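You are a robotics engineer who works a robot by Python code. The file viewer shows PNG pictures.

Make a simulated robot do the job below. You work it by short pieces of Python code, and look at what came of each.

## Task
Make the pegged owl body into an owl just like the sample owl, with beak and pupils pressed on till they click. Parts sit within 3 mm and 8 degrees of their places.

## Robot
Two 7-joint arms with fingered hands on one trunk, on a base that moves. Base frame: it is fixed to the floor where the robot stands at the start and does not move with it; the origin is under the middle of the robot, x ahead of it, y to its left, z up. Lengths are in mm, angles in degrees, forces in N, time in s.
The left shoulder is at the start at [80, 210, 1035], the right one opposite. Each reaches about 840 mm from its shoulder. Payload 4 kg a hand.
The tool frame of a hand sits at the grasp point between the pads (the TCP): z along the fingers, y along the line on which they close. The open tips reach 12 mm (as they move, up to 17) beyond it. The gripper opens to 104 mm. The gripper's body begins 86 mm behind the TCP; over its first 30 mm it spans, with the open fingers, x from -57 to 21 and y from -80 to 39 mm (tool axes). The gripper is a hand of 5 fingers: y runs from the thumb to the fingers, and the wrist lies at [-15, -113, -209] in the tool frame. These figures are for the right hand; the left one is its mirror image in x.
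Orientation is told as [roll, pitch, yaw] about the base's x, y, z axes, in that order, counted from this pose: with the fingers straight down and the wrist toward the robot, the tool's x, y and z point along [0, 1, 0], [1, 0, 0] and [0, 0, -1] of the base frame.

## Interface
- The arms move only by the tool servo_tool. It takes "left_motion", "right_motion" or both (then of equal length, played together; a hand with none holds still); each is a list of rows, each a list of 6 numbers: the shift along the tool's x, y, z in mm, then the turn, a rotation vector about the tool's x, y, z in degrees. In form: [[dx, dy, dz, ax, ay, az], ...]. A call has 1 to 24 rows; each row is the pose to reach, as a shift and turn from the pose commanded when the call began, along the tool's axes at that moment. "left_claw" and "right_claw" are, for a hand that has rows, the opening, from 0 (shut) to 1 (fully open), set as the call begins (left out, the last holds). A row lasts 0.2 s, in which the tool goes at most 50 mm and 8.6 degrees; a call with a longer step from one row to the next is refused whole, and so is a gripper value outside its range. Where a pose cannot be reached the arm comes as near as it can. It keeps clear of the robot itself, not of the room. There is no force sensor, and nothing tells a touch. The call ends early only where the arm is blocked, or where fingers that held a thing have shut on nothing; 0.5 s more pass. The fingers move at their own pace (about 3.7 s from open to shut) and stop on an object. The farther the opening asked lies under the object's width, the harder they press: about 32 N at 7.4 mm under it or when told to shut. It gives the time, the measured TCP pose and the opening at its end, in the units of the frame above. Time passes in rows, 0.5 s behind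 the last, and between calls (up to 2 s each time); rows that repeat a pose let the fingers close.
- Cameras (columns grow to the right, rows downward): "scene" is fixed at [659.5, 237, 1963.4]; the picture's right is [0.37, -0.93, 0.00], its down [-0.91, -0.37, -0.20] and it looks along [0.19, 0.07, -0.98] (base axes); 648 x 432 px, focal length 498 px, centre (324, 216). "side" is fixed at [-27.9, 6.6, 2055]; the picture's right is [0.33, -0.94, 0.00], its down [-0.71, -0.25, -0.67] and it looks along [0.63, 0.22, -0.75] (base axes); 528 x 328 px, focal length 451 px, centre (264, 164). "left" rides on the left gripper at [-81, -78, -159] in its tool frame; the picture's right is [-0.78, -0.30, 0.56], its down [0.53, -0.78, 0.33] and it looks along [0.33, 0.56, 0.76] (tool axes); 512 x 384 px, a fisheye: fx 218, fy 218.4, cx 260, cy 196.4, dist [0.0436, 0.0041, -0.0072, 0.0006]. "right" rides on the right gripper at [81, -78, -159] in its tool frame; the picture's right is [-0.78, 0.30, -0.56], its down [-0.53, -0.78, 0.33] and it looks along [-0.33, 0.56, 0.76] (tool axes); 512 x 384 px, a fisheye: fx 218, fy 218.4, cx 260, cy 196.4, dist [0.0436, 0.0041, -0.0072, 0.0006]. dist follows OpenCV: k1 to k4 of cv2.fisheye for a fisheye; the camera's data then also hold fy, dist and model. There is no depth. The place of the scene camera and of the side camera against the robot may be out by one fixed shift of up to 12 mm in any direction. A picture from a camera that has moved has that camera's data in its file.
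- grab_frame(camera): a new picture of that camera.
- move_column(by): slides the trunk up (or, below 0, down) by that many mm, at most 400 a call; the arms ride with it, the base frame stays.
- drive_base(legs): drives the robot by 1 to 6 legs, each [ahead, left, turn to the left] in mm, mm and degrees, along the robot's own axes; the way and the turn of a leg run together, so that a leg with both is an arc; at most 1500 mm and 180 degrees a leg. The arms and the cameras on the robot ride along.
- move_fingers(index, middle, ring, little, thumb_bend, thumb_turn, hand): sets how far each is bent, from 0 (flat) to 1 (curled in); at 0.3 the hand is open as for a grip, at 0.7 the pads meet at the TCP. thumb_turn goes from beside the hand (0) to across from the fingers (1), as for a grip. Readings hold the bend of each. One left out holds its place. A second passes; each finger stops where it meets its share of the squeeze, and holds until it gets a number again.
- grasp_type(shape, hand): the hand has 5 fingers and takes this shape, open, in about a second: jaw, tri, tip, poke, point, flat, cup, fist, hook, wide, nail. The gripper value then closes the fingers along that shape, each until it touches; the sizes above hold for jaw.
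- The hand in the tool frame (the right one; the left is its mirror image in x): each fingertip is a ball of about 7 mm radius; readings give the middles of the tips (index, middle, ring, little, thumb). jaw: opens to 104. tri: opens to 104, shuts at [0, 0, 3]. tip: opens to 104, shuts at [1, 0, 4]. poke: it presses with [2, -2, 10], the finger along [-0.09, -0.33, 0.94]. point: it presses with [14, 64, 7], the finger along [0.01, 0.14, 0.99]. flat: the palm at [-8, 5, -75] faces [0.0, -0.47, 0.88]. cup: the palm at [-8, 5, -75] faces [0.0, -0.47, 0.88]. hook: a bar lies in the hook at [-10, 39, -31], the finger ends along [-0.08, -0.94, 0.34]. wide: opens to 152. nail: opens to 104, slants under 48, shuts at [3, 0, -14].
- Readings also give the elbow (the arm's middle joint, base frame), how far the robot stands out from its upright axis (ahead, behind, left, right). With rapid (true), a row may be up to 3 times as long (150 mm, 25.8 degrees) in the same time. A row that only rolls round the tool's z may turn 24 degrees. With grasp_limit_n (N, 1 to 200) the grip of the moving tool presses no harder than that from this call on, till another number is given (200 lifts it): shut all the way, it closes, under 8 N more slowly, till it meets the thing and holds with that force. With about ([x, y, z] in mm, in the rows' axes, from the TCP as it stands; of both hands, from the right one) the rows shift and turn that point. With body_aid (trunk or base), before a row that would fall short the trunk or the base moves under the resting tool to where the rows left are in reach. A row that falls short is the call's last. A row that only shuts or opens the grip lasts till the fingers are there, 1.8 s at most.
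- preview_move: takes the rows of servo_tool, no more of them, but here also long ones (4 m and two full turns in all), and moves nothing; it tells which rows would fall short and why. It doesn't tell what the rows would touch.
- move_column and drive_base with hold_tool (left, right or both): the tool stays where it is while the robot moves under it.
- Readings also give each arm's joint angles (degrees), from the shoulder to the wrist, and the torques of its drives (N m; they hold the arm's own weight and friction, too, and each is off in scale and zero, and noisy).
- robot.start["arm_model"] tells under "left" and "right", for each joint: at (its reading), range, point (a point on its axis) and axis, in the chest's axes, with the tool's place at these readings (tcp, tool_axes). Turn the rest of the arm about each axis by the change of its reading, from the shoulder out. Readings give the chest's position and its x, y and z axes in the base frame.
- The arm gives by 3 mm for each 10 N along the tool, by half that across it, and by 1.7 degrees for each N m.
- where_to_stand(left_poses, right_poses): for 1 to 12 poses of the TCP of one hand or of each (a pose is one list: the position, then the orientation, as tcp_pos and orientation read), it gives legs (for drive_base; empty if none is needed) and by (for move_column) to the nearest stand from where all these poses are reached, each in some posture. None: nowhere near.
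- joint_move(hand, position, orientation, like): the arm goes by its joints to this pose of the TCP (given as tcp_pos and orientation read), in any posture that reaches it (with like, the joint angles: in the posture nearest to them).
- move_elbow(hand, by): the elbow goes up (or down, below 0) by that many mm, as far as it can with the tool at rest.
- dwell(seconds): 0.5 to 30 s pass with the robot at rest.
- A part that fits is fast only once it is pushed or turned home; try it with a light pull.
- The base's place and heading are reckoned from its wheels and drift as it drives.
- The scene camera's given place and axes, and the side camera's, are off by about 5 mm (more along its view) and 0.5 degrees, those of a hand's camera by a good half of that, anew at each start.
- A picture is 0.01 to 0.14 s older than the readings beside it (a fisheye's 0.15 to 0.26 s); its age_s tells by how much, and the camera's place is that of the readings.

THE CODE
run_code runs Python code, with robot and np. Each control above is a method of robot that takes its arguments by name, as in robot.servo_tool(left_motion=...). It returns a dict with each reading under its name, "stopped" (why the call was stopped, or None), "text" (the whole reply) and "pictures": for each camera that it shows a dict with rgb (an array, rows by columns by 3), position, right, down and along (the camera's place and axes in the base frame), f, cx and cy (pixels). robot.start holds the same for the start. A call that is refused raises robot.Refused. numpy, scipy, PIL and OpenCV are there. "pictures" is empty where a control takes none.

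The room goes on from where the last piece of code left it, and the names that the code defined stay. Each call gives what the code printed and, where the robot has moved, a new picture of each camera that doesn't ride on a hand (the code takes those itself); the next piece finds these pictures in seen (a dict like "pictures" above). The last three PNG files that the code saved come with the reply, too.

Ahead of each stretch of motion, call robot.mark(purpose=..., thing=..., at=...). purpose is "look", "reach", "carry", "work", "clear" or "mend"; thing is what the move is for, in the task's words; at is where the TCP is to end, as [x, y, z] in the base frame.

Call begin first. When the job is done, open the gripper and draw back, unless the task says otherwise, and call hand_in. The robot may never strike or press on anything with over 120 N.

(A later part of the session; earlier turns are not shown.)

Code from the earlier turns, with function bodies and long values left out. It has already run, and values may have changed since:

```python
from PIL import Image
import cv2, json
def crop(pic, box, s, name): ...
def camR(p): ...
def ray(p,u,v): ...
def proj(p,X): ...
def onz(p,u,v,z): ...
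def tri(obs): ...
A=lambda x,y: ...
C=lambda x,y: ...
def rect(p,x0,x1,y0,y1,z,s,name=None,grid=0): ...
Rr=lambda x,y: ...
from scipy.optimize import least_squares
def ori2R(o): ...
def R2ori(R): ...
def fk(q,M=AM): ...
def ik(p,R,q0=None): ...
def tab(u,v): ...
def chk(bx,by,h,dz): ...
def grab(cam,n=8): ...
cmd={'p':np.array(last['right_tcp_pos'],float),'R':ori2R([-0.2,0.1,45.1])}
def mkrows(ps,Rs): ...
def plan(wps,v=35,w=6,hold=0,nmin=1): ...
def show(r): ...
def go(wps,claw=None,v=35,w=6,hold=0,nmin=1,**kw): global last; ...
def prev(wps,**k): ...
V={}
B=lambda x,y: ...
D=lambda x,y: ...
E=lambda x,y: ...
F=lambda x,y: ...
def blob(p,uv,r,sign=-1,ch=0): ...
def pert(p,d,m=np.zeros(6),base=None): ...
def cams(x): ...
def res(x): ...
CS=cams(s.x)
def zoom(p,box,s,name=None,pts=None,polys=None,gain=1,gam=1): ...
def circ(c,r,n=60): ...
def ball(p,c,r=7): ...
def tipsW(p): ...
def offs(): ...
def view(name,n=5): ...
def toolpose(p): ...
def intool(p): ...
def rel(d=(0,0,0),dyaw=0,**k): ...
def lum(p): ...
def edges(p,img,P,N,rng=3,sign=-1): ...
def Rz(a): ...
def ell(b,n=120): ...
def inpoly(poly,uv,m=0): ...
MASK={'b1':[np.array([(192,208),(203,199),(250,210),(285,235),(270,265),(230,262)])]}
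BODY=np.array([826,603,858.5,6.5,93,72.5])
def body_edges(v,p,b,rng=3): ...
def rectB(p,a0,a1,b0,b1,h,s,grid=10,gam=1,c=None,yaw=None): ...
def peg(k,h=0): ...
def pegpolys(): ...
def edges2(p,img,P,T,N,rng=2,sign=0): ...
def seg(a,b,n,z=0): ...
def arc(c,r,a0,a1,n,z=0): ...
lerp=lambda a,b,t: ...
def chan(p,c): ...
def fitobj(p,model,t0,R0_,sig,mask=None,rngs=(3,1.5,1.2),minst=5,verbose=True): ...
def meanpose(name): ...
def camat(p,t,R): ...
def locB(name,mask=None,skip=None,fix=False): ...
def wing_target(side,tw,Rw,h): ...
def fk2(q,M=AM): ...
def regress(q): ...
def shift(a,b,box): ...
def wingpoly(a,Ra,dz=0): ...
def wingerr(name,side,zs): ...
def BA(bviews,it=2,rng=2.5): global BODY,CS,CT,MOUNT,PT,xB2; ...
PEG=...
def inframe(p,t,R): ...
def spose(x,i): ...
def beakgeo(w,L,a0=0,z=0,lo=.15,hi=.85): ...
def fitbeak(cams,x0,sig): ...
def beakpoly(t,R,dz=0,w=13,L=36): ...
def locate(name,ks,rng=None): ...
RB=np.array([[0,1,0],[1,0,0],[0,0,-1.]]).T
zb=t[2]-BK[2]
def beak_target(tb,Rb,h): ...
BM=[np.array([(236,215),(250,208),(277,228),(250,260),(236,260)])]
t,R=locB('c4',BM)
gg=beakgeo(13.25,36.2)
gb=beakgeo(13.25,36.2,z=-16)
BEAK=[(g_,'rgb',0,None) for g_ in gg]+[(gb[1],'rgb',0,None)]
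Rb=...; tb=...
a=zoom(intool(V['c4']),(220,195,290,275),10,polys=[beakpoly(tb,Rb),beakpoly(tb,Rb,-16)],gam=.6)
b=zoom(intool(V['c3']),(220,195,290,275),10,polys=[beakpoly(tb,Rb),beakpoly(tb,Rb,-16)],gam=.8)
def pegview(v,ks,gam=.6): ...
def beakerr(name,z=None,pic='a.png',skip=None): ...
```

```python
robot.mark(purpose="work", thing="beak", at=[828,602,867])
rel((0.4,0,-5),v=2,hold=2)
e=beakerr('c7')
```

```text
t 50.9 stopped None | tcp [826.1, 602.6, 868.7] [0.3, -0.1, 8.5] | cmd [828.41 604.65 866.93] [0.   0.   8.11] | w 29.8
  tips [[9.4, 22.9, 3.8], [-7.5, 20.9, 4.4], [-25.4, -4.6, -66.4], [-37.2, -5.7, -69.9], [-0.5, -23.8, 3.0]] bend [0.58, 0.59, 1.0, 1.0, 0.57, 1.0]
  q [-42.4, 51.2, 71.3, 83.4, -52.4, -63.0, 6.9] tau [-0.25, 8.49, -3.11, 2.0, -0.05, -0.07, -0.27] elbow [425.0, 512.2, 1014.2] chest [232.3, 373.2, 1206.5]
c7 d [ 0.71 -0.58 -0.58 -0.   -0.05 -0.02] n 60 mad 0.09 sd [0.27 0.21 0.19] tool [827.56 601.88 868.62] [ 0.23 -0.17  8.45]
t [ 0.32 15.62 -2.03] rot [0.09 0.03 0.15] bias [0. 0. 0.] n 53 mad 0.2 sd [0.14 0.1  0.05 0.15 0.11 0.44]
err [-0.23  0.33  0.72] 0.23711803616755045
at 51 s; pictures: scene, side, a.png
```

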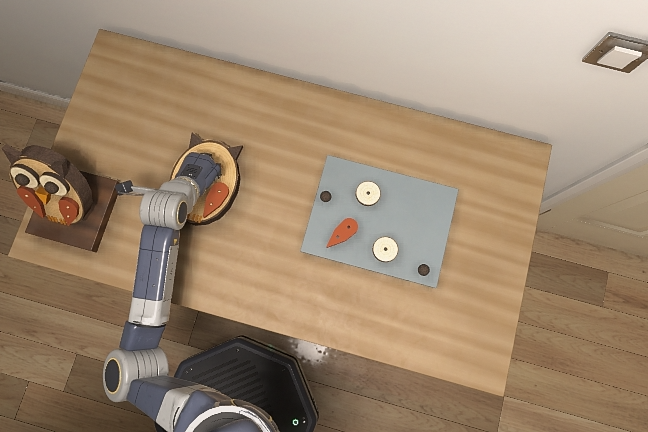

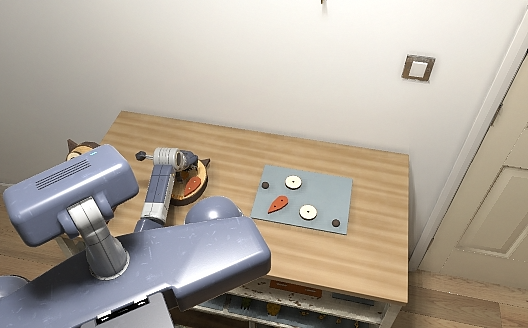

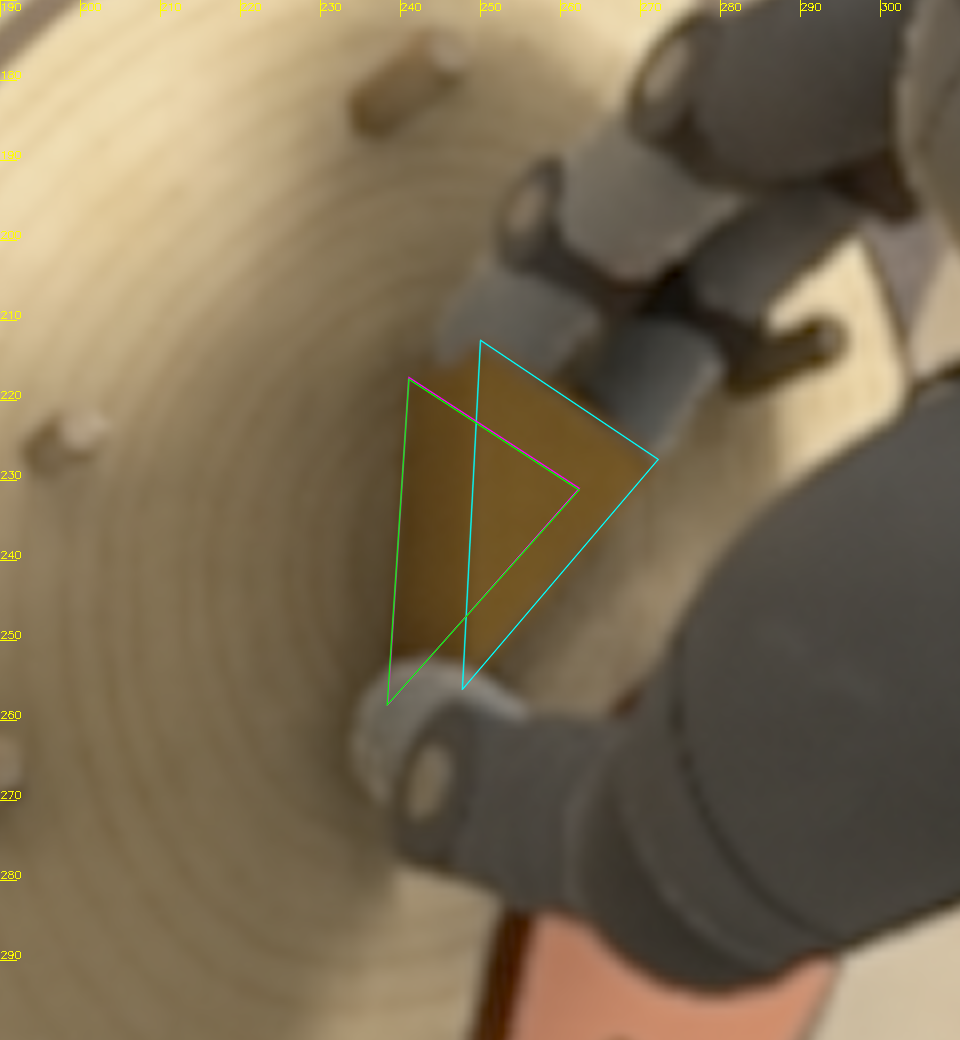

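```python
o=R2ori(cmd['R']); c=cmd['p'].copy()
go([[*(c+[0,0,-7]),*o]],v=1.5,hold=2,claw=0.0,grasp_limit_n=24)
e=beakerr('c8',[zb,zb-2])
```

```text
t 53.0 stopped None | tcp [827.9, 601.2, 864.0] [0.1, -0.6, 8.1] | cmd [828.41 604.65 859.93] [0.   0.   8.11] | w 5.4
  tips [[10.8, 6.9, 2.5], [-7.7, 4.7, 1.2], [-25.4, -4.4, -65.6], [-37.2, -5.0, -70.8], [1.0, 2.0, -1.6]] bend [0.71, 0.72, 1.0, 1.0, 0.69, 1.0]
  q [-42.4, 50.6, 71.5, 82.9, -52.5, -62.2, 7.7] tau [-1.7, 9.08, -2.67, 0.43, 0.45, -1.07, -0.2] elbow [428.2, 505.9, 1012.2] chest [232.7, 373.6, 1205.8]
c8 d [-0.71 -2.17  3.25 -0.02 -0.01 -0.01] n 10 mad 0.7 sd [0.36 0.31 0.57] tool [827.4  598.79 867.27] [ 0.01 -0.54  8.08]
t [ 2.78 14.29 -2.02] rot [-0.01 -0.01  7.73] bias [0. 0. 0.] n 26 mad 0.42 sd [0.31 0.15 0.05 0.1  0.1  0.92]
err [-1.7 -1.8 -0.6] 7.442787585622828
t [ 0.54 14.43 -4.02] rot [0.   0.   0.59] bias [0. 0. 0.] n 16 mad 0.51 sd [0.31 0.26 0.05 0.1  0.1  0.79]
err [-1.48 -2.89  1.4 ] 0.3017734225185018
at 53 s; pictures: scene, side, a.png
```

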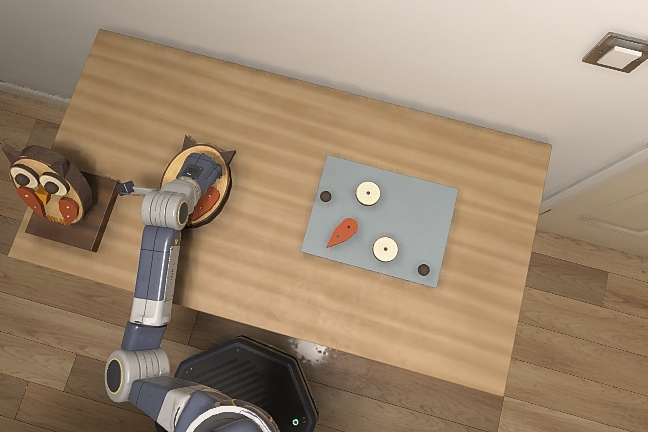

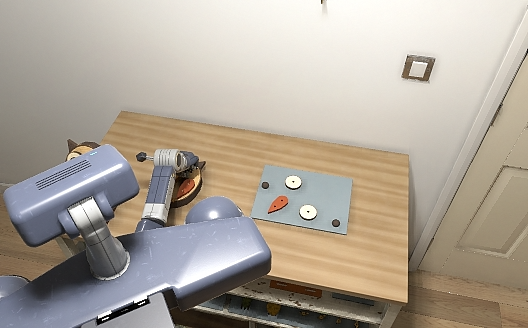

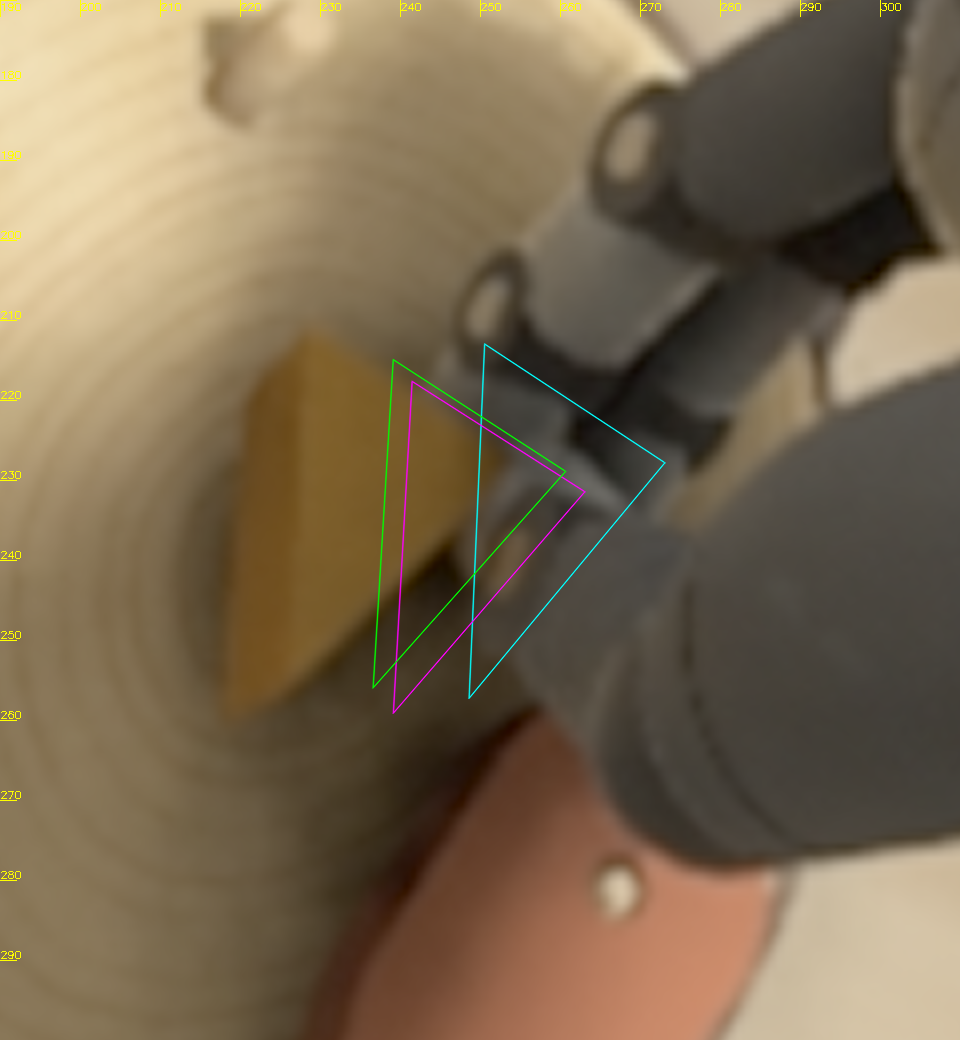

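```python
BODY0=BODY.copy()
def fitbody(cams,b0,rngs=(6,3,1.5),fitz=False):
    b=b0.copy()
    for rng in rngs:
        ED=[(p,*body_edges(v,p,b,rng if v[0]!='s' else min(rng,3))) for v,p in cams]
        def f(x):
            bb=b.copy(); bb[[0,1,3]]=x[:3]
            if fitz: bb[2]=x[3]
            P,_=ell(bb); return np.concatenate([((proj(p,P[ii])-uv)*n2).sum(1)/.3 for p,ii,uv,n2 in ED]+[[(x[3]-b0[2])/5]])
        s=least_squares(f,b[[0,1,3,2]],loss='cauchy'); b[[0,1,3]]=s.x[:3]
        if fitz: b[2]=s.x[3]
    print('body',b,'n',len(s.fun),'mad',np.median(np.abs(s.fun))*.3); return b
t,R=meanpose('c8'); p=camat(V['c8'],t,R)
k=onz(p,*((np.array([229,212])+[250,226])/2),BODY[2]+16); print(k)
b=BODY0.copy(); b[:2]=[815,617]; b[3]=-2
MASK['c8']=[]
b=fitbody([('c8',p)],b,(8,5,3,1.5),True)
zoom(p,(130,130,330,340),5,'a.png',polys=[ell(b)[0]],gam=.7);
sc1=grab('scene',3); S1=dict(CS['sc'],rgb=sc1['rgb'])
zoom(S1,(150,125,250,235),8,'b.png',polys=[ell(b)[0],ell(BODY0)[0]]);
```

```text
[828.02 622.75 869.95]
body [812.37 618.16 854.42   4.13  94.67  72.98] n 65 mad 0.0865786142472458
at 53 s; pictures: a.png, b.png
```

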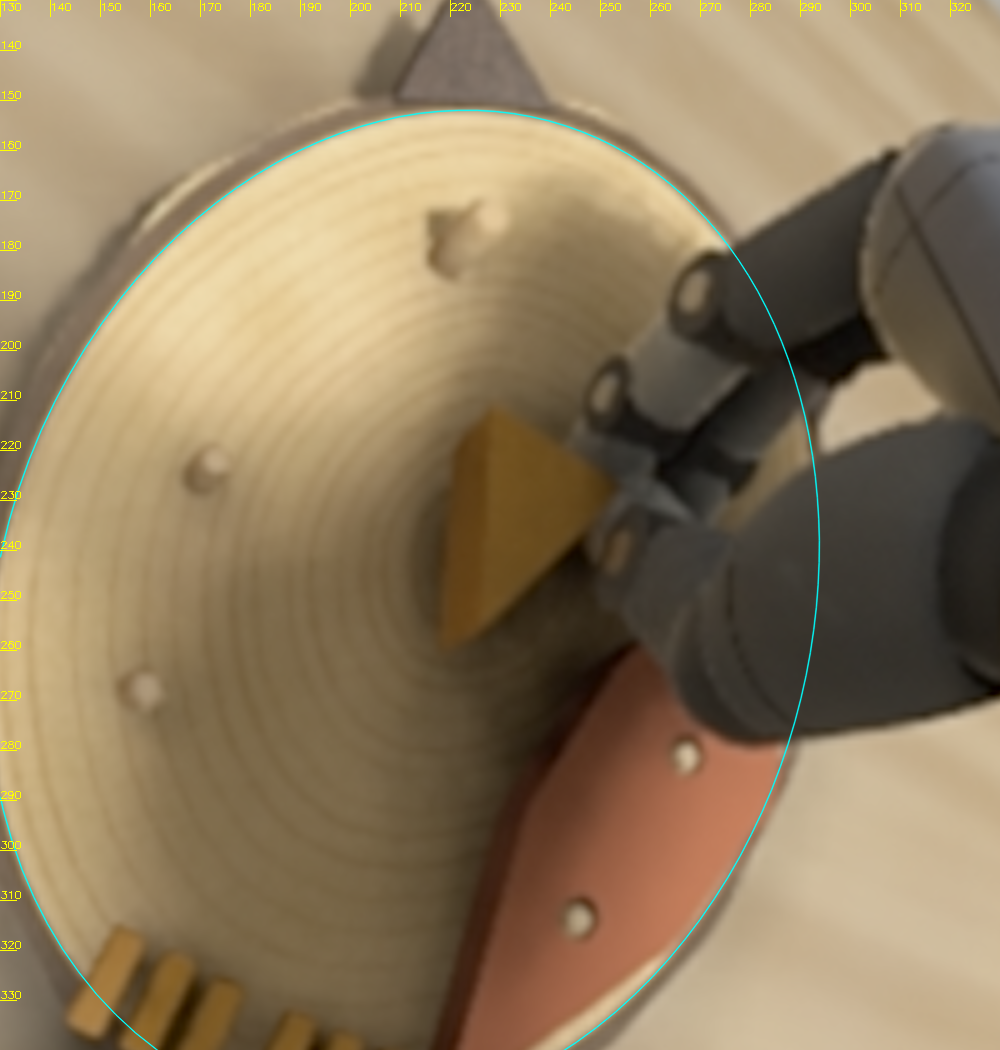

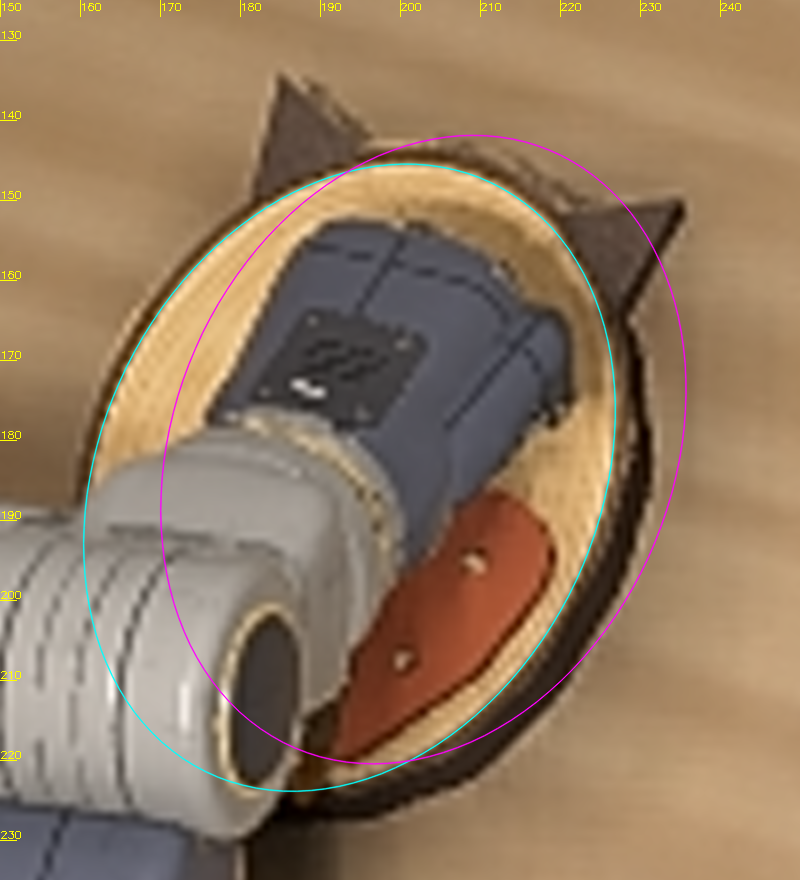

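```python
BODY=fitbody([('c8',p)],np.r_[b[:2],BODY0[2],b[3:]],(2,1.5))
bs=fitbody([('sc',S1)],BODY,(2,1.5))
def beakonbody(name,hs=(16,),yaw0=0,mask=None,pic='a.png',model=None):
    p=CS[name]
    for h in hs:
        R0_=Rz(BODY[3]+yaw0)
        a,Ra=fitobj(p,model or BEAK,peg('k',h)+R0_@[9.15,0,0],R0_,np.array([5,5,.05,.1,.1,20]),minst=2,rngs=(3,1.5,1.2),mask=mask)
        print(h,'err',a+Ra@[-9.15,0,-16]-peg('k'),'angle',np.degrees(np.arctan2(Ra[1,0],Ra[0,0]))-BODY[3])
    u,v=proj(p,peg('k',8))[0]
    zoom(p,(int(u-50),int(v-45),int(u+50),int(v+55)),9,pic,polys=[beakpoly(a,Ra),beakpoly(a,Ra,-16),beakpoly(peg('k')+Rz(BODY[3])@[9.15,0,0],Rz(BODY[3]))],gam=.6)
    return a,Ra
t,R=locB('c8',[])
a,Ra=beakonbody('c8',(17,16),-3)
print((beakpoly(a,Ra)-t)@R)
```

```text
body [812.23 618.24 853.95   4.56  94.67  72.98] n 65 mad 0.07638437361059908
body [813.   618.24 853.95   4.05  94.67  72.98] n 97 mad 0.10191346377384225
c8 d [ 0.16  0.01 -0.17 -0.    0.06  0.03] n 64 mad 0.1 sd [0.28 0.2  0.17] tool [828.15 601.07 863.75] [ 0.04 -0.48  8.12]
t [828.88 621.19 870.94] rot [-0.18 -0.02  5.39] bias [0. 0. 0.] n 53 mad 0.3 sd [0.1  0.14 0.05 0.27 0.1  0.47]
17 err [1.41 1.1  0.98] angle 2.388084869741631
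t [829.44 620.86 869.94] rot [-0.15 -0.02  5.21] bias [0. 0. 0.] n 53 mad 0.3 sd [0.09 0.13 0.05 0.23 0.1  0.45]
16 err [ 1.96  0.8  -0.01] angle 2.212668769620141
[[  6.42   3.81  -6.19]
 [ 32.41   4.42  -6.1 ]
 [ 20.25 -31.87  -6.44]]
at 53 s; pictures: a.png
```

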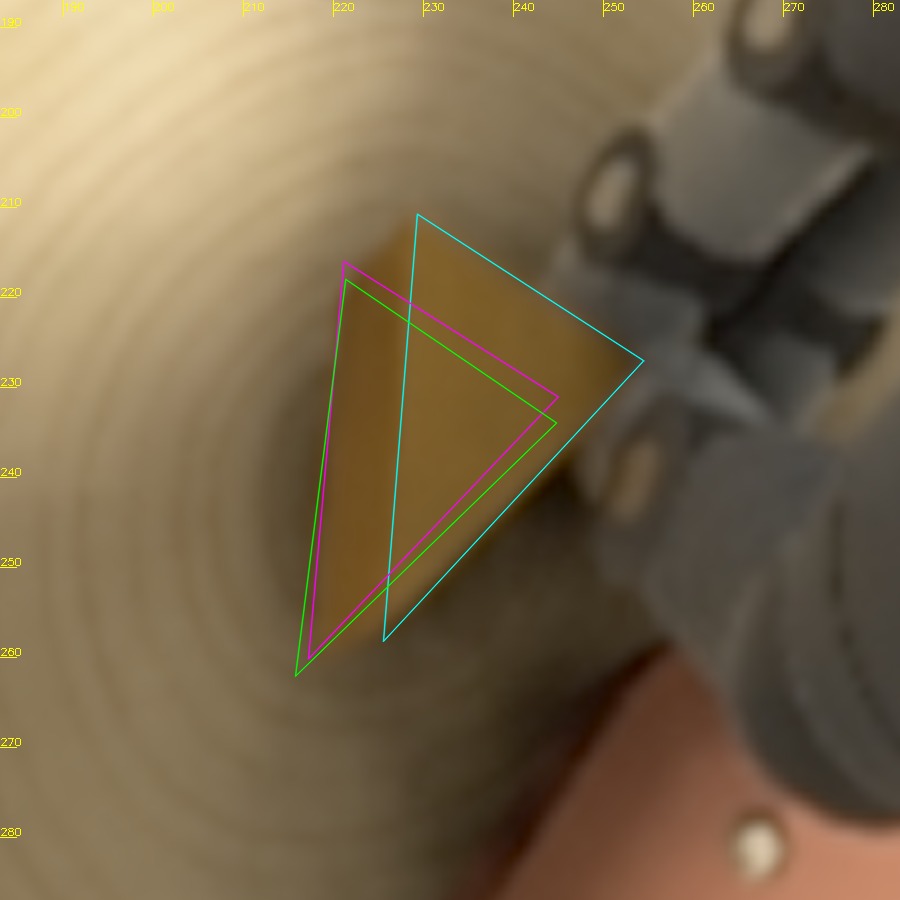

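```python
robot.mark(purpose="mend", thing="beak", at=[828,600,889])
o=R2ori(cmd['R']); c=cmd['p'].copy()
ps=[c+[0,0,z] for z in (2,4,5,6)]+[c+[0,-1.5,z] for z in (10,17,24,29,29,29)]
last=robot.servo_tool(right_motion=mkrows(ps,[cmd['R']]*len(ps)),right_claw=0.14,grasp_limit_n=8); cmd['p']=ps[-1]; show(last)
p=view('c9',6); t,R=meanpose('c9'); p=camat(p,t,R); MASK['c9']=[]
BODY=fitbody([('c9',p)],BODY,(6,3,1.5))
sc1=grab('scene',3); S1=dict(CS['sc'],rgb=sc1['rgb']); bs=fitbody([('sc',S1)],BODY,(2,1.5))
t,R=locB('c9',[])
a,Ra=beakonbody('c9',(17,16),0)
```

```text
t 55.1 stopped None | tcp [828.6, 598.9, 890.3] [0.0, 0.0, 8.1] | cmd [828.41 603.15 888.93] [0.   0.   8.11] | w 15.8
  tips [[9.1, 13.7, 4.4], [-8.9, 14.3, 3.4], [-24.5, -7.2, -55.8], [-36.3, -9.4, -61.6], [-0.4, -15.6, 3.7]] bend [0.65, 0.64, 0.95, 0.96, 0.64, 1.0]
  q [-41.8, 53.0, 69.6, 85.1, -53.7, -66.1, 5.8] tau [0.01, 10.76, -4.36, 2.25, 0.12, 0.49, -0.19] elbow [431.9, 513.6, 1022.0] chest [232.8, 374.0, 1205.8]
body [816.45 618.46 853.95   6.05  94.67  72.98] n 65 mad 0.10147260770826651
body [816.77 618.05 853.95   5.02  94.67  72.98] n 90 mad 0.09613514288854967
c9 d [ 0.79 -0.08 -0.21 -0.    0.26  0.13] n 64 mad 0.1 sd [0.73 0.29 0.35] tool [827.86 599.44 889.6 ] [-0.04  0.3   8.23]
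t [832.42 618.16 870.95] rot [-0.01 -0.   -7.43] bias [0. 0. 0.] n 19 mad 0.41 sd [0.22 0.25 0.05 0.1  0.1  0.73]
17 err [ 0.67 -0.93  1.  ] angle -7.434972398422816
t [831.76 617.6  869.95] rot [ 0.    0.   -8.01] bias [0. 0. 0.] n 18 mad 0.57 sd [0.37 0.33 0.05 0.1  0.1  0.94]
16 err [ 0.01 -1.39 -0.  ] angle -8.014603334748942
at 55 s; pictures: scene, side, a.png
```

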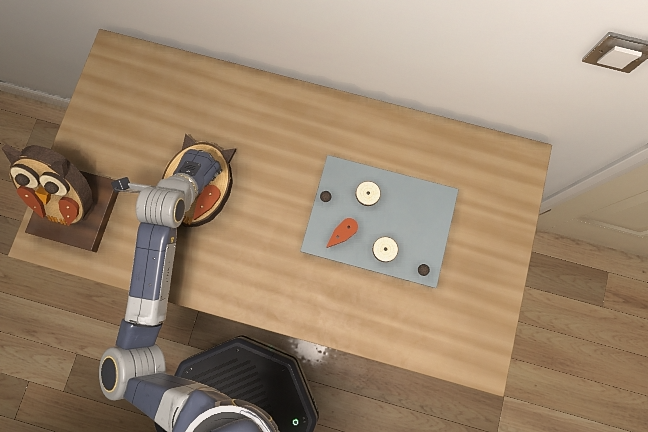

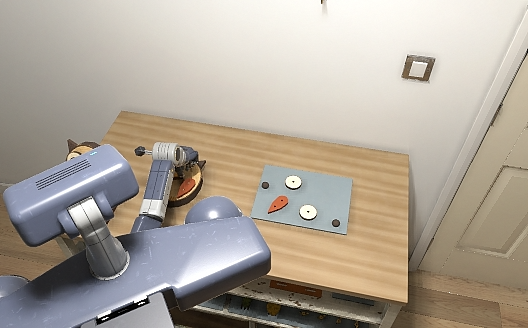

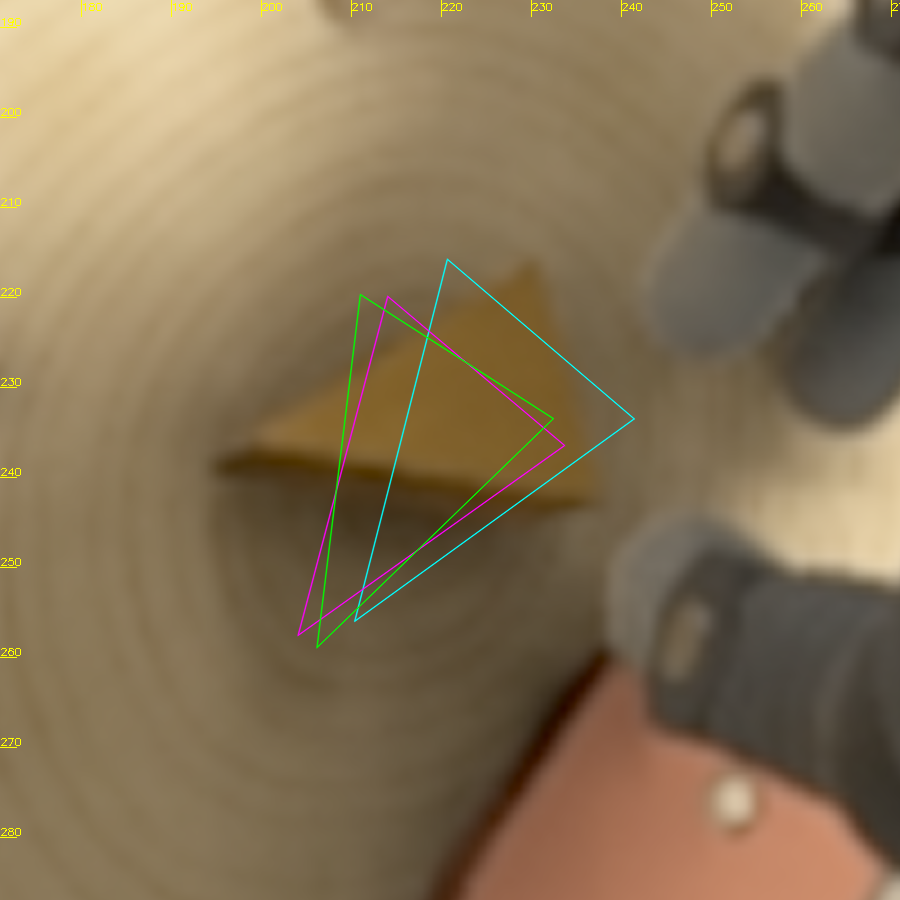

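```python
BODY[3]=5.3; BODY[0]=816.6; BODY[1]=618.3
t,R=locB('c9',[])
TOPB=[(g_,'rgb',0,None) for g_ in gg]
a,Ra=beakonbody('c9',(18,17,16),-48,model=TOPB)
yk=np.degrees(np.arctan2(Ra[1,0],Ra[0,0])); g=a+Ra@[-16.5,0,0]; print(g,yk)
prev([[g[0],g[1],890,0,0,yk],[g[0],g[1],868,0,0,yk]])
Image.fromarray(pegview('c9',['eL','La','Lb'])).save('b.png')
```

```text
c9 d [ 0.1  -0.04 -0.89 -0.    0.05  0.02] n 64 mad 0.1 sd [0.29 0.22 0.18] tool [827.62 599.31 889.24] [-0.07  0.09  8.12]
t [829.08 613.22 871.94] rot [-0.01  0.02  0.46] bias [0. 0. 0.] n 39 mad 0.29 sd [0.12 0.14 0.05 0.1  0.1  0.46]
18 err [-0.45  0.31  1.99] angle -47.543017743911186
t [829.54 612.95 870.94] rot [-0.    0.02  0.46] bias [0. 0. 0.] n 39 mad 0.2 sd [0.12 0.13 0.05 0.1  0.1  0.44]
17 err [0.01 0.03 1.  ] angle -47.54157100082321
t [829.98 612.69 869.95] rot [-0.    0.01  0.49] bias [0. 0. 0.] n 39 mad 0.19 sd [0.12 0.13 0.05 0.1  0.1  0.44]
16 err [ 0.45 -0.23 -0.  ] angle -47.51187557740298
[817.76 623.78 869.95] -42.211875577402985
every row is in reach
right fingertips at the last pose, as now bent (base frame): [[833.0, 619.0, 865.0], [821.0, 605.0, 865.0], [794.0, 608.0, 925.0], [785.0, 601.0, 931.0], [805.0, 632.0, 866.0]]
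at 55 s; pictures: scene, side, a.png, b.png
```

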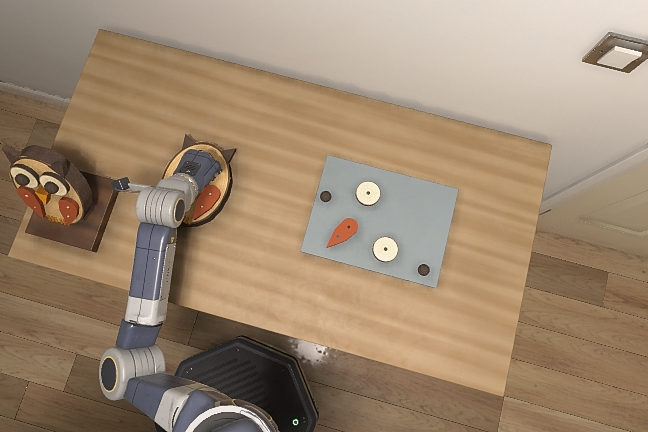

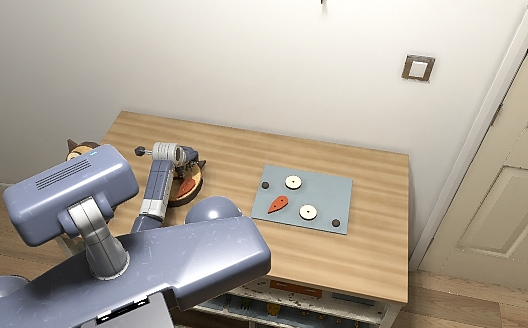

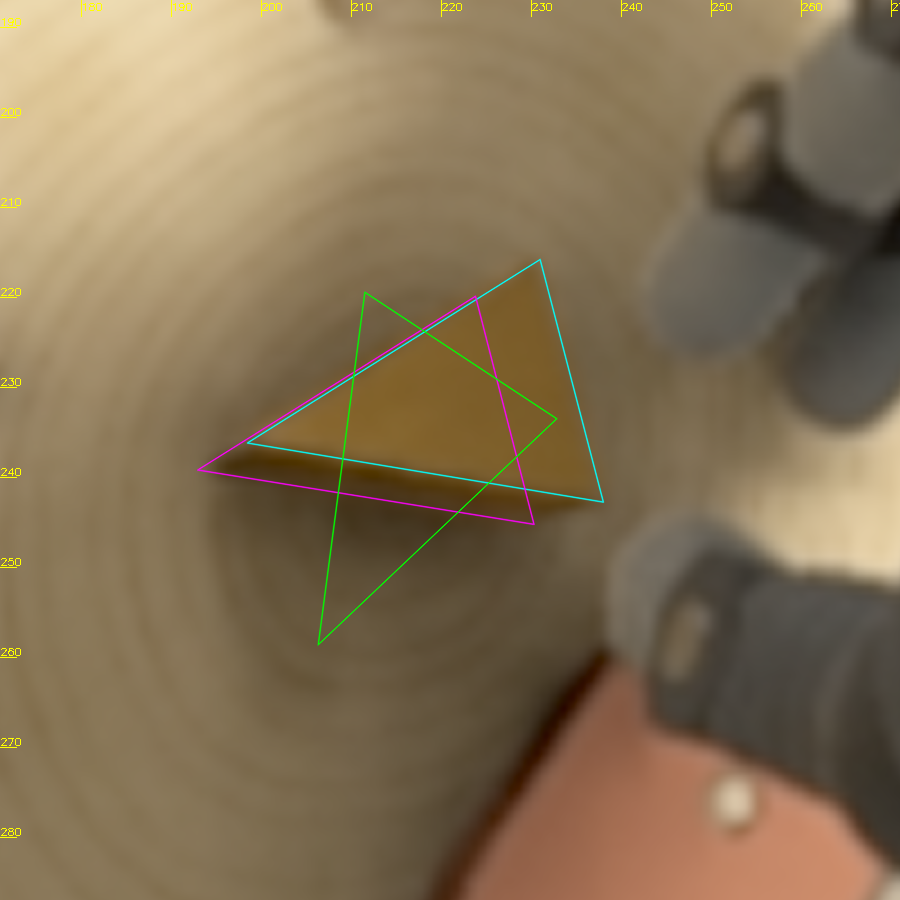

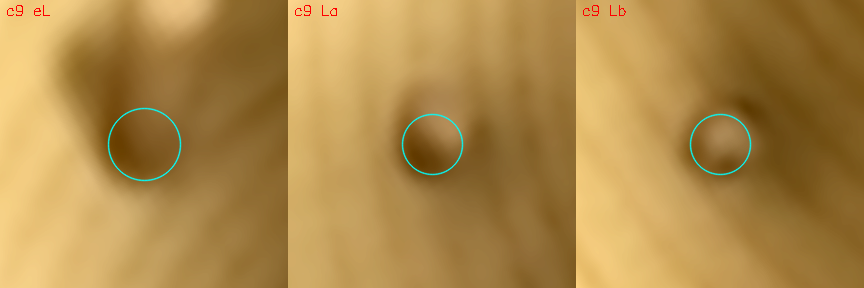

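```python
g=np.array([829.7,612.9,0])+Rz(yk)@[-16.5,0,0]
robot.mark(purpose="mend", thing="beak", at=[float(g[0]),float(g[1]),870])
o=t-cmd['p']; print(o)
go([[g[0]-o[0],g[1]-o[1],886,0,0,yk]],claw=0.45,w=5.5,hold=2)
p=view('c10',6); t,R=locB('c10',[])
a,Ra=beakonbody('c10',(17,16),-47.5,model=TOPB)
print((beakpoly(a,Ra)-t)@R)
```

```text
[-0.79 -3.84  0.31]
t 58.1 stopped None | tcp [816.7, 626.8, 886.4] [0.0, -0.1, -42.1] | cmd [818.27 627.82 886.  ] [  0.     0.   -42.21] | w 45.9
  tips [[9.2, 30.1, 4.2], [-9.1, 30.5, 4.2], [-24.5, -7.2, -55.8], [-36.3, -9.4, -61.6], [-0.2, -30.6, 3.5]] bend [0.52, 0.52, 0.95, 0.96, 0.53, 1.0]
  q [-35.7, 63.4, 64.1, 56.0, -89.4, -84.1, 75.3] tau [-0.27, 12.92, -4.0, 1.88, -0.5, -0.08, -0.2] elbow [460.8, 541.5, 1062.7] chest [233.0, 372.9, 1204.9]
c10 d [ 1.2  -1.08 -1.02 -0.05 -0.01  0.01] n 66 mad 0.1 sd [0.26 0.27 0.26] tool [817.85 624.5  886.13] [ -0.1   -0.17 -42.12]
t [829.31 613.02 870.95] rot [0.01 0.02 0.31] bias [0. 0. 0.] n 39 mad 0.2 sd [0.13 0.15 0.05 0.1  0.1  0.57]
17 err [-0.26  0.06  1.  ] angle -47.19312597678482
t [829.33 612.38 869.95] rot [0.   0.01 0.32] bias [0. 0. 0.] n 40 mad 0.17 sd [0.13 0.14 0.05 0.1  0.1  0.53]
16 err [-0.24 -0.58 -0.  ] angle -47.17770911799325
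[[-14.26  16.65  16.26]
 [ 11.74  16.54  16.21]
 [ -1.41 -19.41  16.12]]
at 58 s; pictures: scene, side, a.png
```

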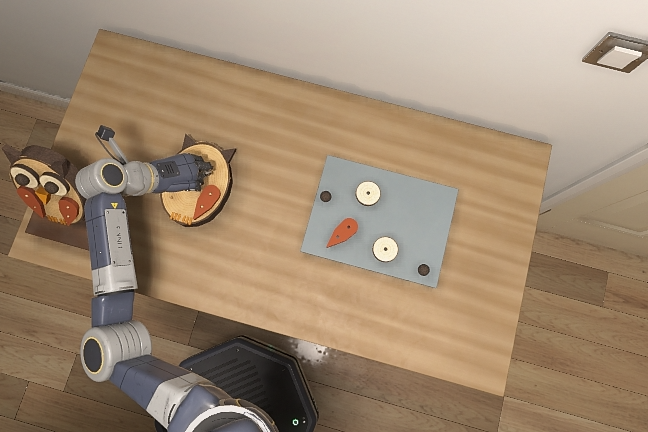

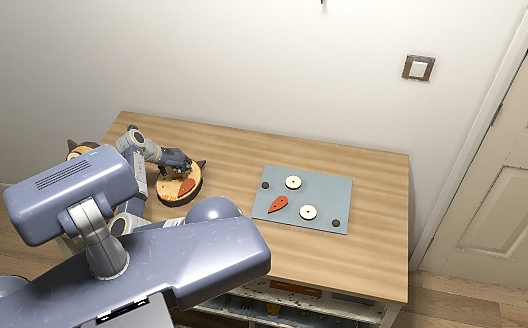

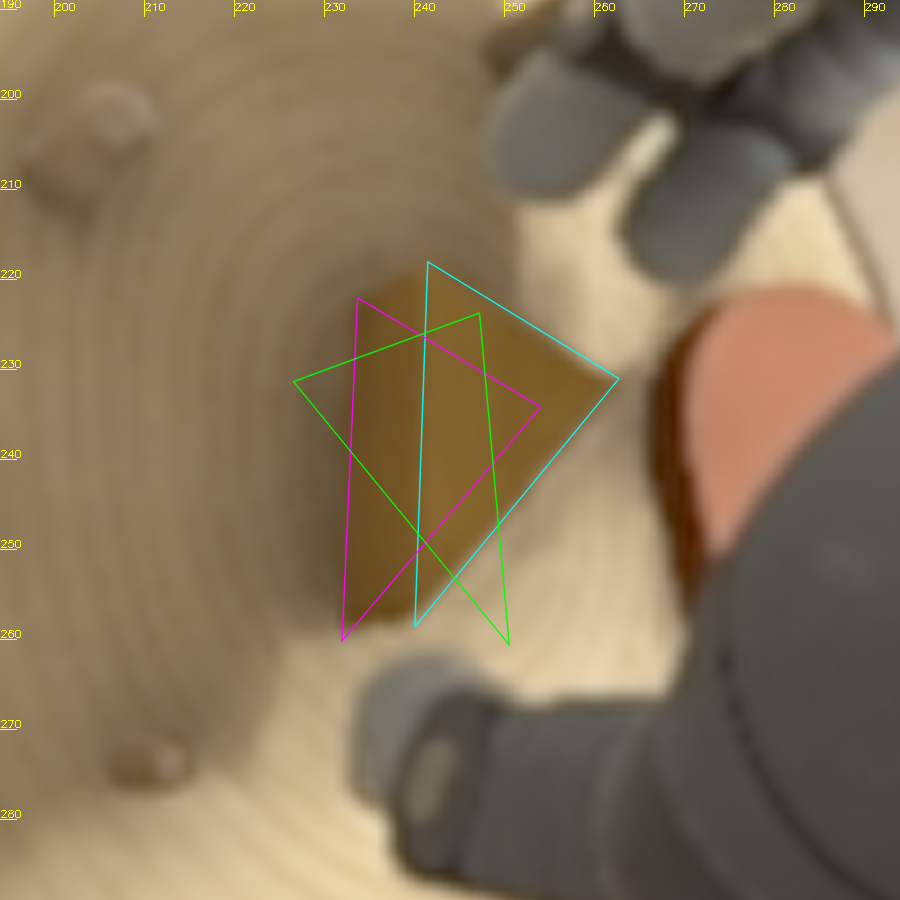

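```python
rel((0.2,-0.2,-17),v=6,hold=1)
rel((0,0,0),claw=0.0,grasp_limit_n=6,hold=4)
p=view('c11',6); t,R=locB('c11',[])
a,Ra=beakonbody('c11',(17,),-47.5,model=TOPB)
print((beakpoly(a,Ra)-t)@R)
```

```text
t 59.4 stopped None | tcp [816.4, 624.6, 869.8] [0.1, -0.1, -42.1] | cmd [818.47 627.62 869.  ] [  0.     0.   -42.21] | w 45.9
  tips [[9.2, 30.1, 4.2], [-9.1, 30.5, 4.2], [-24.5, -7.2, -55.8], [-36.3, -9.4, -61.6], [-0.2, -30.6, 3.5]] bend [0.52, 0.52, 0.95, 0.96, 0.53, 1.0]
  q [-35.4, 61.7, 64.3, 54.9, -88.5, -82.8, 76.8] tau [0.05, 13.49, -4.12, 2.09, -0.59, -0.08, -0.19] elbow [460.4, 537.7, 1057.6] chest [233.0, 372.9, 1204.9]
t 61.4 stopped None | tcp [816.5, 624.6, 870.0] [0.2, -0.1, -42.1] | cmd [818.47 627.62 869.  ] [  0.     0.   -42.21] | w 31.3
  tips [[9.6, 21.3, 4.1], [-7.8, 22.9, 3.8], [-25.0, -6.7, -63.8], [-35.4, -7.1, -68.2], [0.2, -23.9, 2.8]] bend [0.58, 0.58, 1.0, 1.0, 0.57, 1.0]
  q [-35.4, 61.7, 64.3, 54.9, -88.5, -82.8, 76.8] tau [-0.23, 13.1, -3.9, 2.13, -0.54, -0.12, -0.21] elbow [460.4, 537.7, 1057.6] chest [233.0, 372.9, 1204.9]
c11 d [ 0.93 -0.71 -1.58 -0.05  0.01  0.02] n 66 mad 0.1 sd [0.25 0.23 0.24] tool [817.88 623.4  868.38] [  0.05  -0.15 -42.1 ]
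t [829.74 612.33 870.95] rot [ 0.01  0.01 -1.49] bias [0. 0. 0.] n 39 mad 0.2 sd [0.11 0.15 0.05 0.1  0.1  0.49]
17 err [ 0.36 -0.42  1.  ] angle -48.987710221226145
[[-13.26  15.87  -2.54]
 [ 12.73  16.59  -2.52]
 [  0.73 -19.76  -2.63]]
at 61 s; pictures: scene, side, a.png
```

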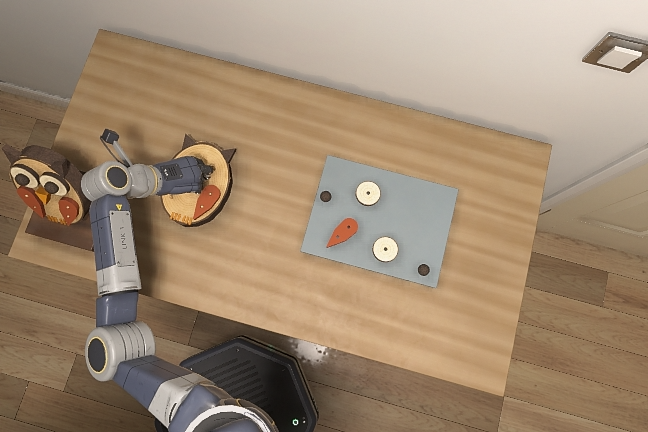

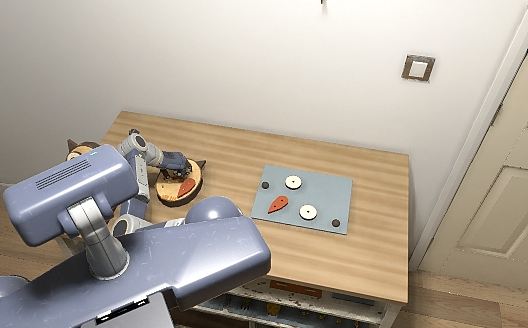

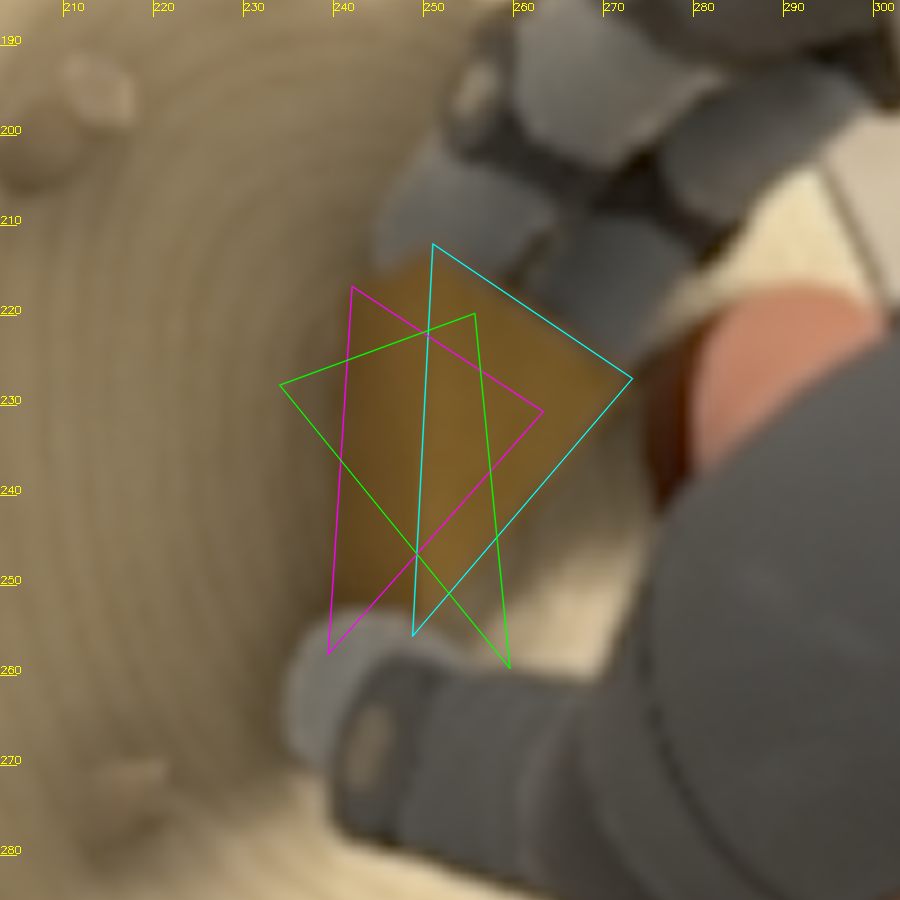

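```python
c=cmd['p'].copy(); Rc=cmd['R'].copy(); piv=c+Rc@[0,6.7,0]
n=12; s_=np.arange(1,n+1)/n; s_=0.5*s_+0.5*(3*s_**2-2*s_**3); s_=np.r_[s_,1,1]
Rs_=[Rz(48.8*u)@Rc for u in s_]; ps=[piv+u*np.array([0,-0.7,0.2])-R_@[0,6.7,0] for u,R_ in zip(s_,Rs_)]
last=robot.servo_tool(right_motion=mkrows(ps,Rs_)); cmd['p']=ps[-1]; cmd['R']=Rs_[-1]; show(last)
p=view('c12',6)
def scenebody():
    global sc1,S1
    sc1=grab('scene',3); S1=dict(CS['sc'],rgb=sc1['rgb']); return fitbody([('sc',S1)],BODY,(2,1.5))
scA=sc1; bs=scenebody(); print(shift(scA,sc1,(178,128,245,150)),shift(scA,sc1,(190,190,235,230)))
t,R=locB('c12',[])
a,Ra=beakonbody('c12',(17,),0,model=TOPB)
```

```text
t 64.3 stopped None | tcp [815.8, 618.7, 870.4] [0.0, 0.2, 6.6] | cmd [816.77 621.65 869.2 ] [0.   0.   6.59] | w 30.7
  tips [[9.6, 21.3, 4.1], [-7.8, 22.9, 3.8], [-24.6, -4.0, -66.3], [-36.9, -6.3, -70.1], [0.2, -23.9, 2.8]] bend [0.59, 0.59, 1.0, 1.0, 0.58, 1.0]
  q [-44.2, 52.8, 71.1, 81.5, -57.1, -63.4, 12.3] tau [-0.18, 10.54, -4.45, 2.55, 0.15, 0.54, -0.13] elbow [424.1, 511.6, 1018.1] chest [232.8, 372.6, 1205.0]
body [816.79 618.1  853.95   5.16  94.67  72.98] n 86 mad 0.09444589863061748
(array([ 0.05, -0.08], dtype=float32), 0.927) (array([ 0.07, -0.04], dtype=float32), 0.88)
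c12 d [ 1.05 -0.02 -0.47 -0.01  0.01  0.01] n 60 mad 0.09 sd [0.22 0.2  0.17] tool [816.65 618.85 870.46] [-0.03  0.22  6.62]
t [833.49 619.63 870.95] rot [-0.01 -0.   -0.64] bias [0. 0. 0.] n 38 mad 0.17 sd [0.11 0.15 0.05 0.1  0.1  0.48]
17 err [ 1.62 -0.19  1.  ] angle -0.6388869806235675
at 64 s; pictures: scene, side, a.png
```

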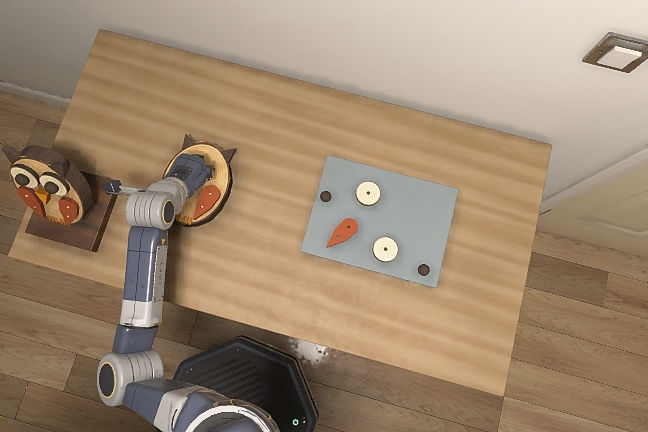

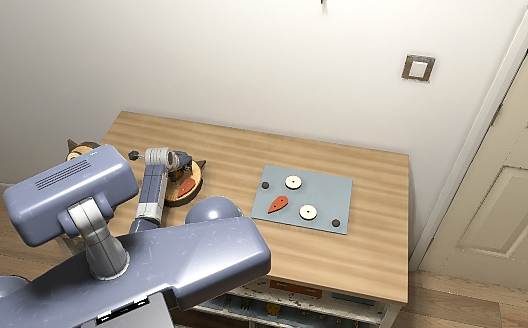

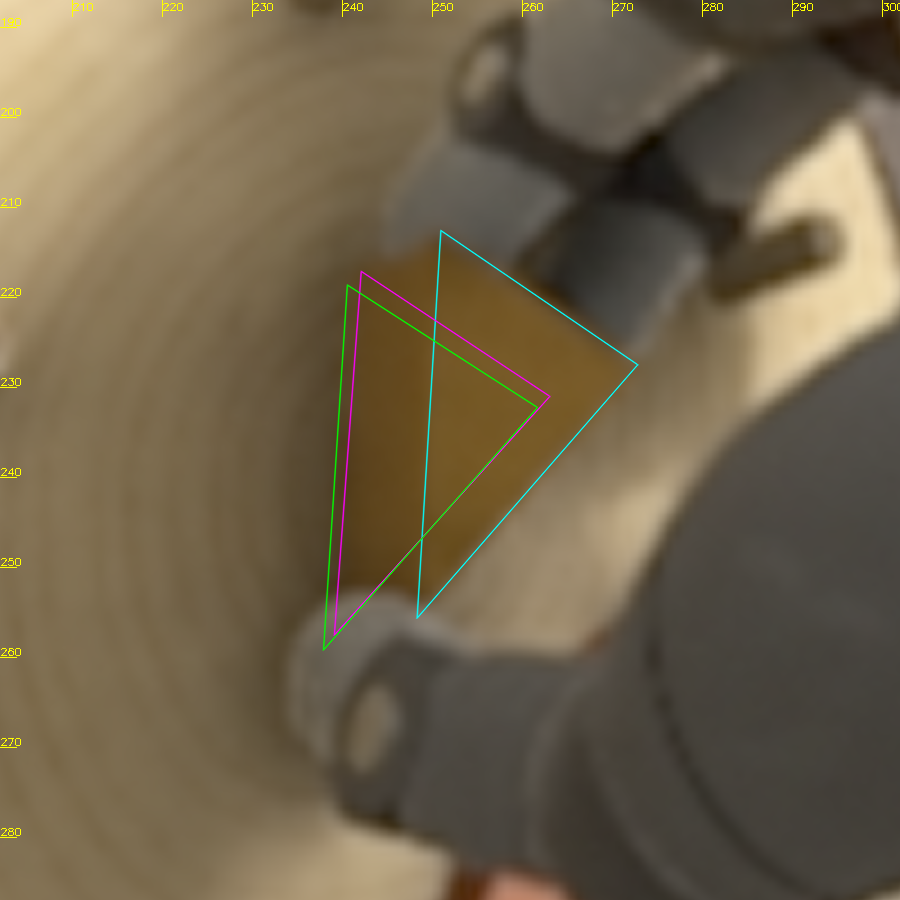

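```python
rel((-0.5,-0.3,-2.8),dyaw=0.4,nmin=2)
rel((0,0,0),claw=0.43,hold=2,grasp_limit_n=10)
rel((1.5,0,20),v=8)
p=view('c13',4); t,R=locB('c13',[])
a,Ra=beakonbody('c13',(17,16),0,model=TOPB)
```

```text
t 65.0 stopped None | tcp [815.0, 618.9, 869.5] [0.0, 0.2, 7.0] | cmd [816.27 621.35 866.4 ] [0.   0.   6.99] | w 30.7
  tips [[9.6, 21.3, 4.1], [-7.8, 22.9, 3.8], [-24.6, -4.0, -66.3], [-36.9, -6.3, -70.1], [0.2, -23.9, 2.8]] bend [0.59, 0.59, 1.0, 1.0, 0.58, 1.0]
  q [-44.4, 52.4, 71.2, 81.6, -56.6, -63.1, 12.1] tau [-1.15, 9.27, -3.5, 1.66, 0.26, 0.2, -0.16] elbow [420.3, 510.7, 1019.1] chest [232.6, 372.4, 1205.0]
t 66.9 stopped None | tcp [815.2, 620.6, 869.0] [0.0, 0.3, 7.0] | cmd [816.27 621.35 866.4 ] [0.   0.   6.99] | w 44.6
  tips [[8.2, 28.6, 4.0], [-7.7, 28.8, 4.2], [-24.9, -6.7, -56.4], [-35.9, -7.6, -63.3], [-0.2, -30.0, 2.9]] bend [0.53, 0.53, 0.95, 0.97, 0.53, 1.0]
  q [-44.4, 52.3, 71.3, 81.5, -56.6, -63.0, 12.1] tau [-0.12, 10.4, -4.44, 2.6, 0.09, 0.46, -0.22] elbow [420.3, 510.7, 1019.1] chest [232.9, 372.7, 1205.0]
t 67.9 stopped None | tcp [817.7, 619.5, 887.0] [0.0, 0.3, 7.0] | cmd [817.77 621.35 886.4 ] [0.   0.   6.99] | w 44.6
  tips [[8.2, 28.6, 4.0], [-7.7, 28.8, 4.2], [-25.2, -7.0, -55.0], [-36.0, -7.6, -61.5], [-0.2, -30.0, 2.9]] bend [0.53, 0.53, 0.95, 0.96, 0.53, 1.0]
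  q [-43.8, 54.1, 69.9, 82.8, -57.4, -65.4, 10.6] tau [0.18, 10.97, -4.39, 2.53, 0.2, 0.47, -0.25] elbow [425.2, 517.1, 1025.4] chest [232.9, 372.7, 1205.0]
c13 d [-0.52  0.2  -2.45 -0.01  0.04  0.01] n 60 mad 0.1 sd [0.28 0.22 0.2 ] tool [817.01 618.8  885.07] [-0.09  0.31  7.03]
t [832.02 620.11 870.94] rot [0.02 0.01 0.2 ] bias [0. 0. 0.] n 40 mad 0.15 sd [0.1  0.13 0.05 0.1  0.1  0.46]
17 err [0.16 0.17 1.  ] angle 0.2023146740405748
t [832.55 619.7  869.95] rot [0.01 0.01 0.16] bias [0. 0. 0.] n 40 mad 0.11 sd [0.1  0.13 0.05 0.1  0.1  0.45]
16 err [ 0.69 -0.24 -0.  ] angle 0.15892216155838756
at 68 s; pictures: scene, side, a.png
```

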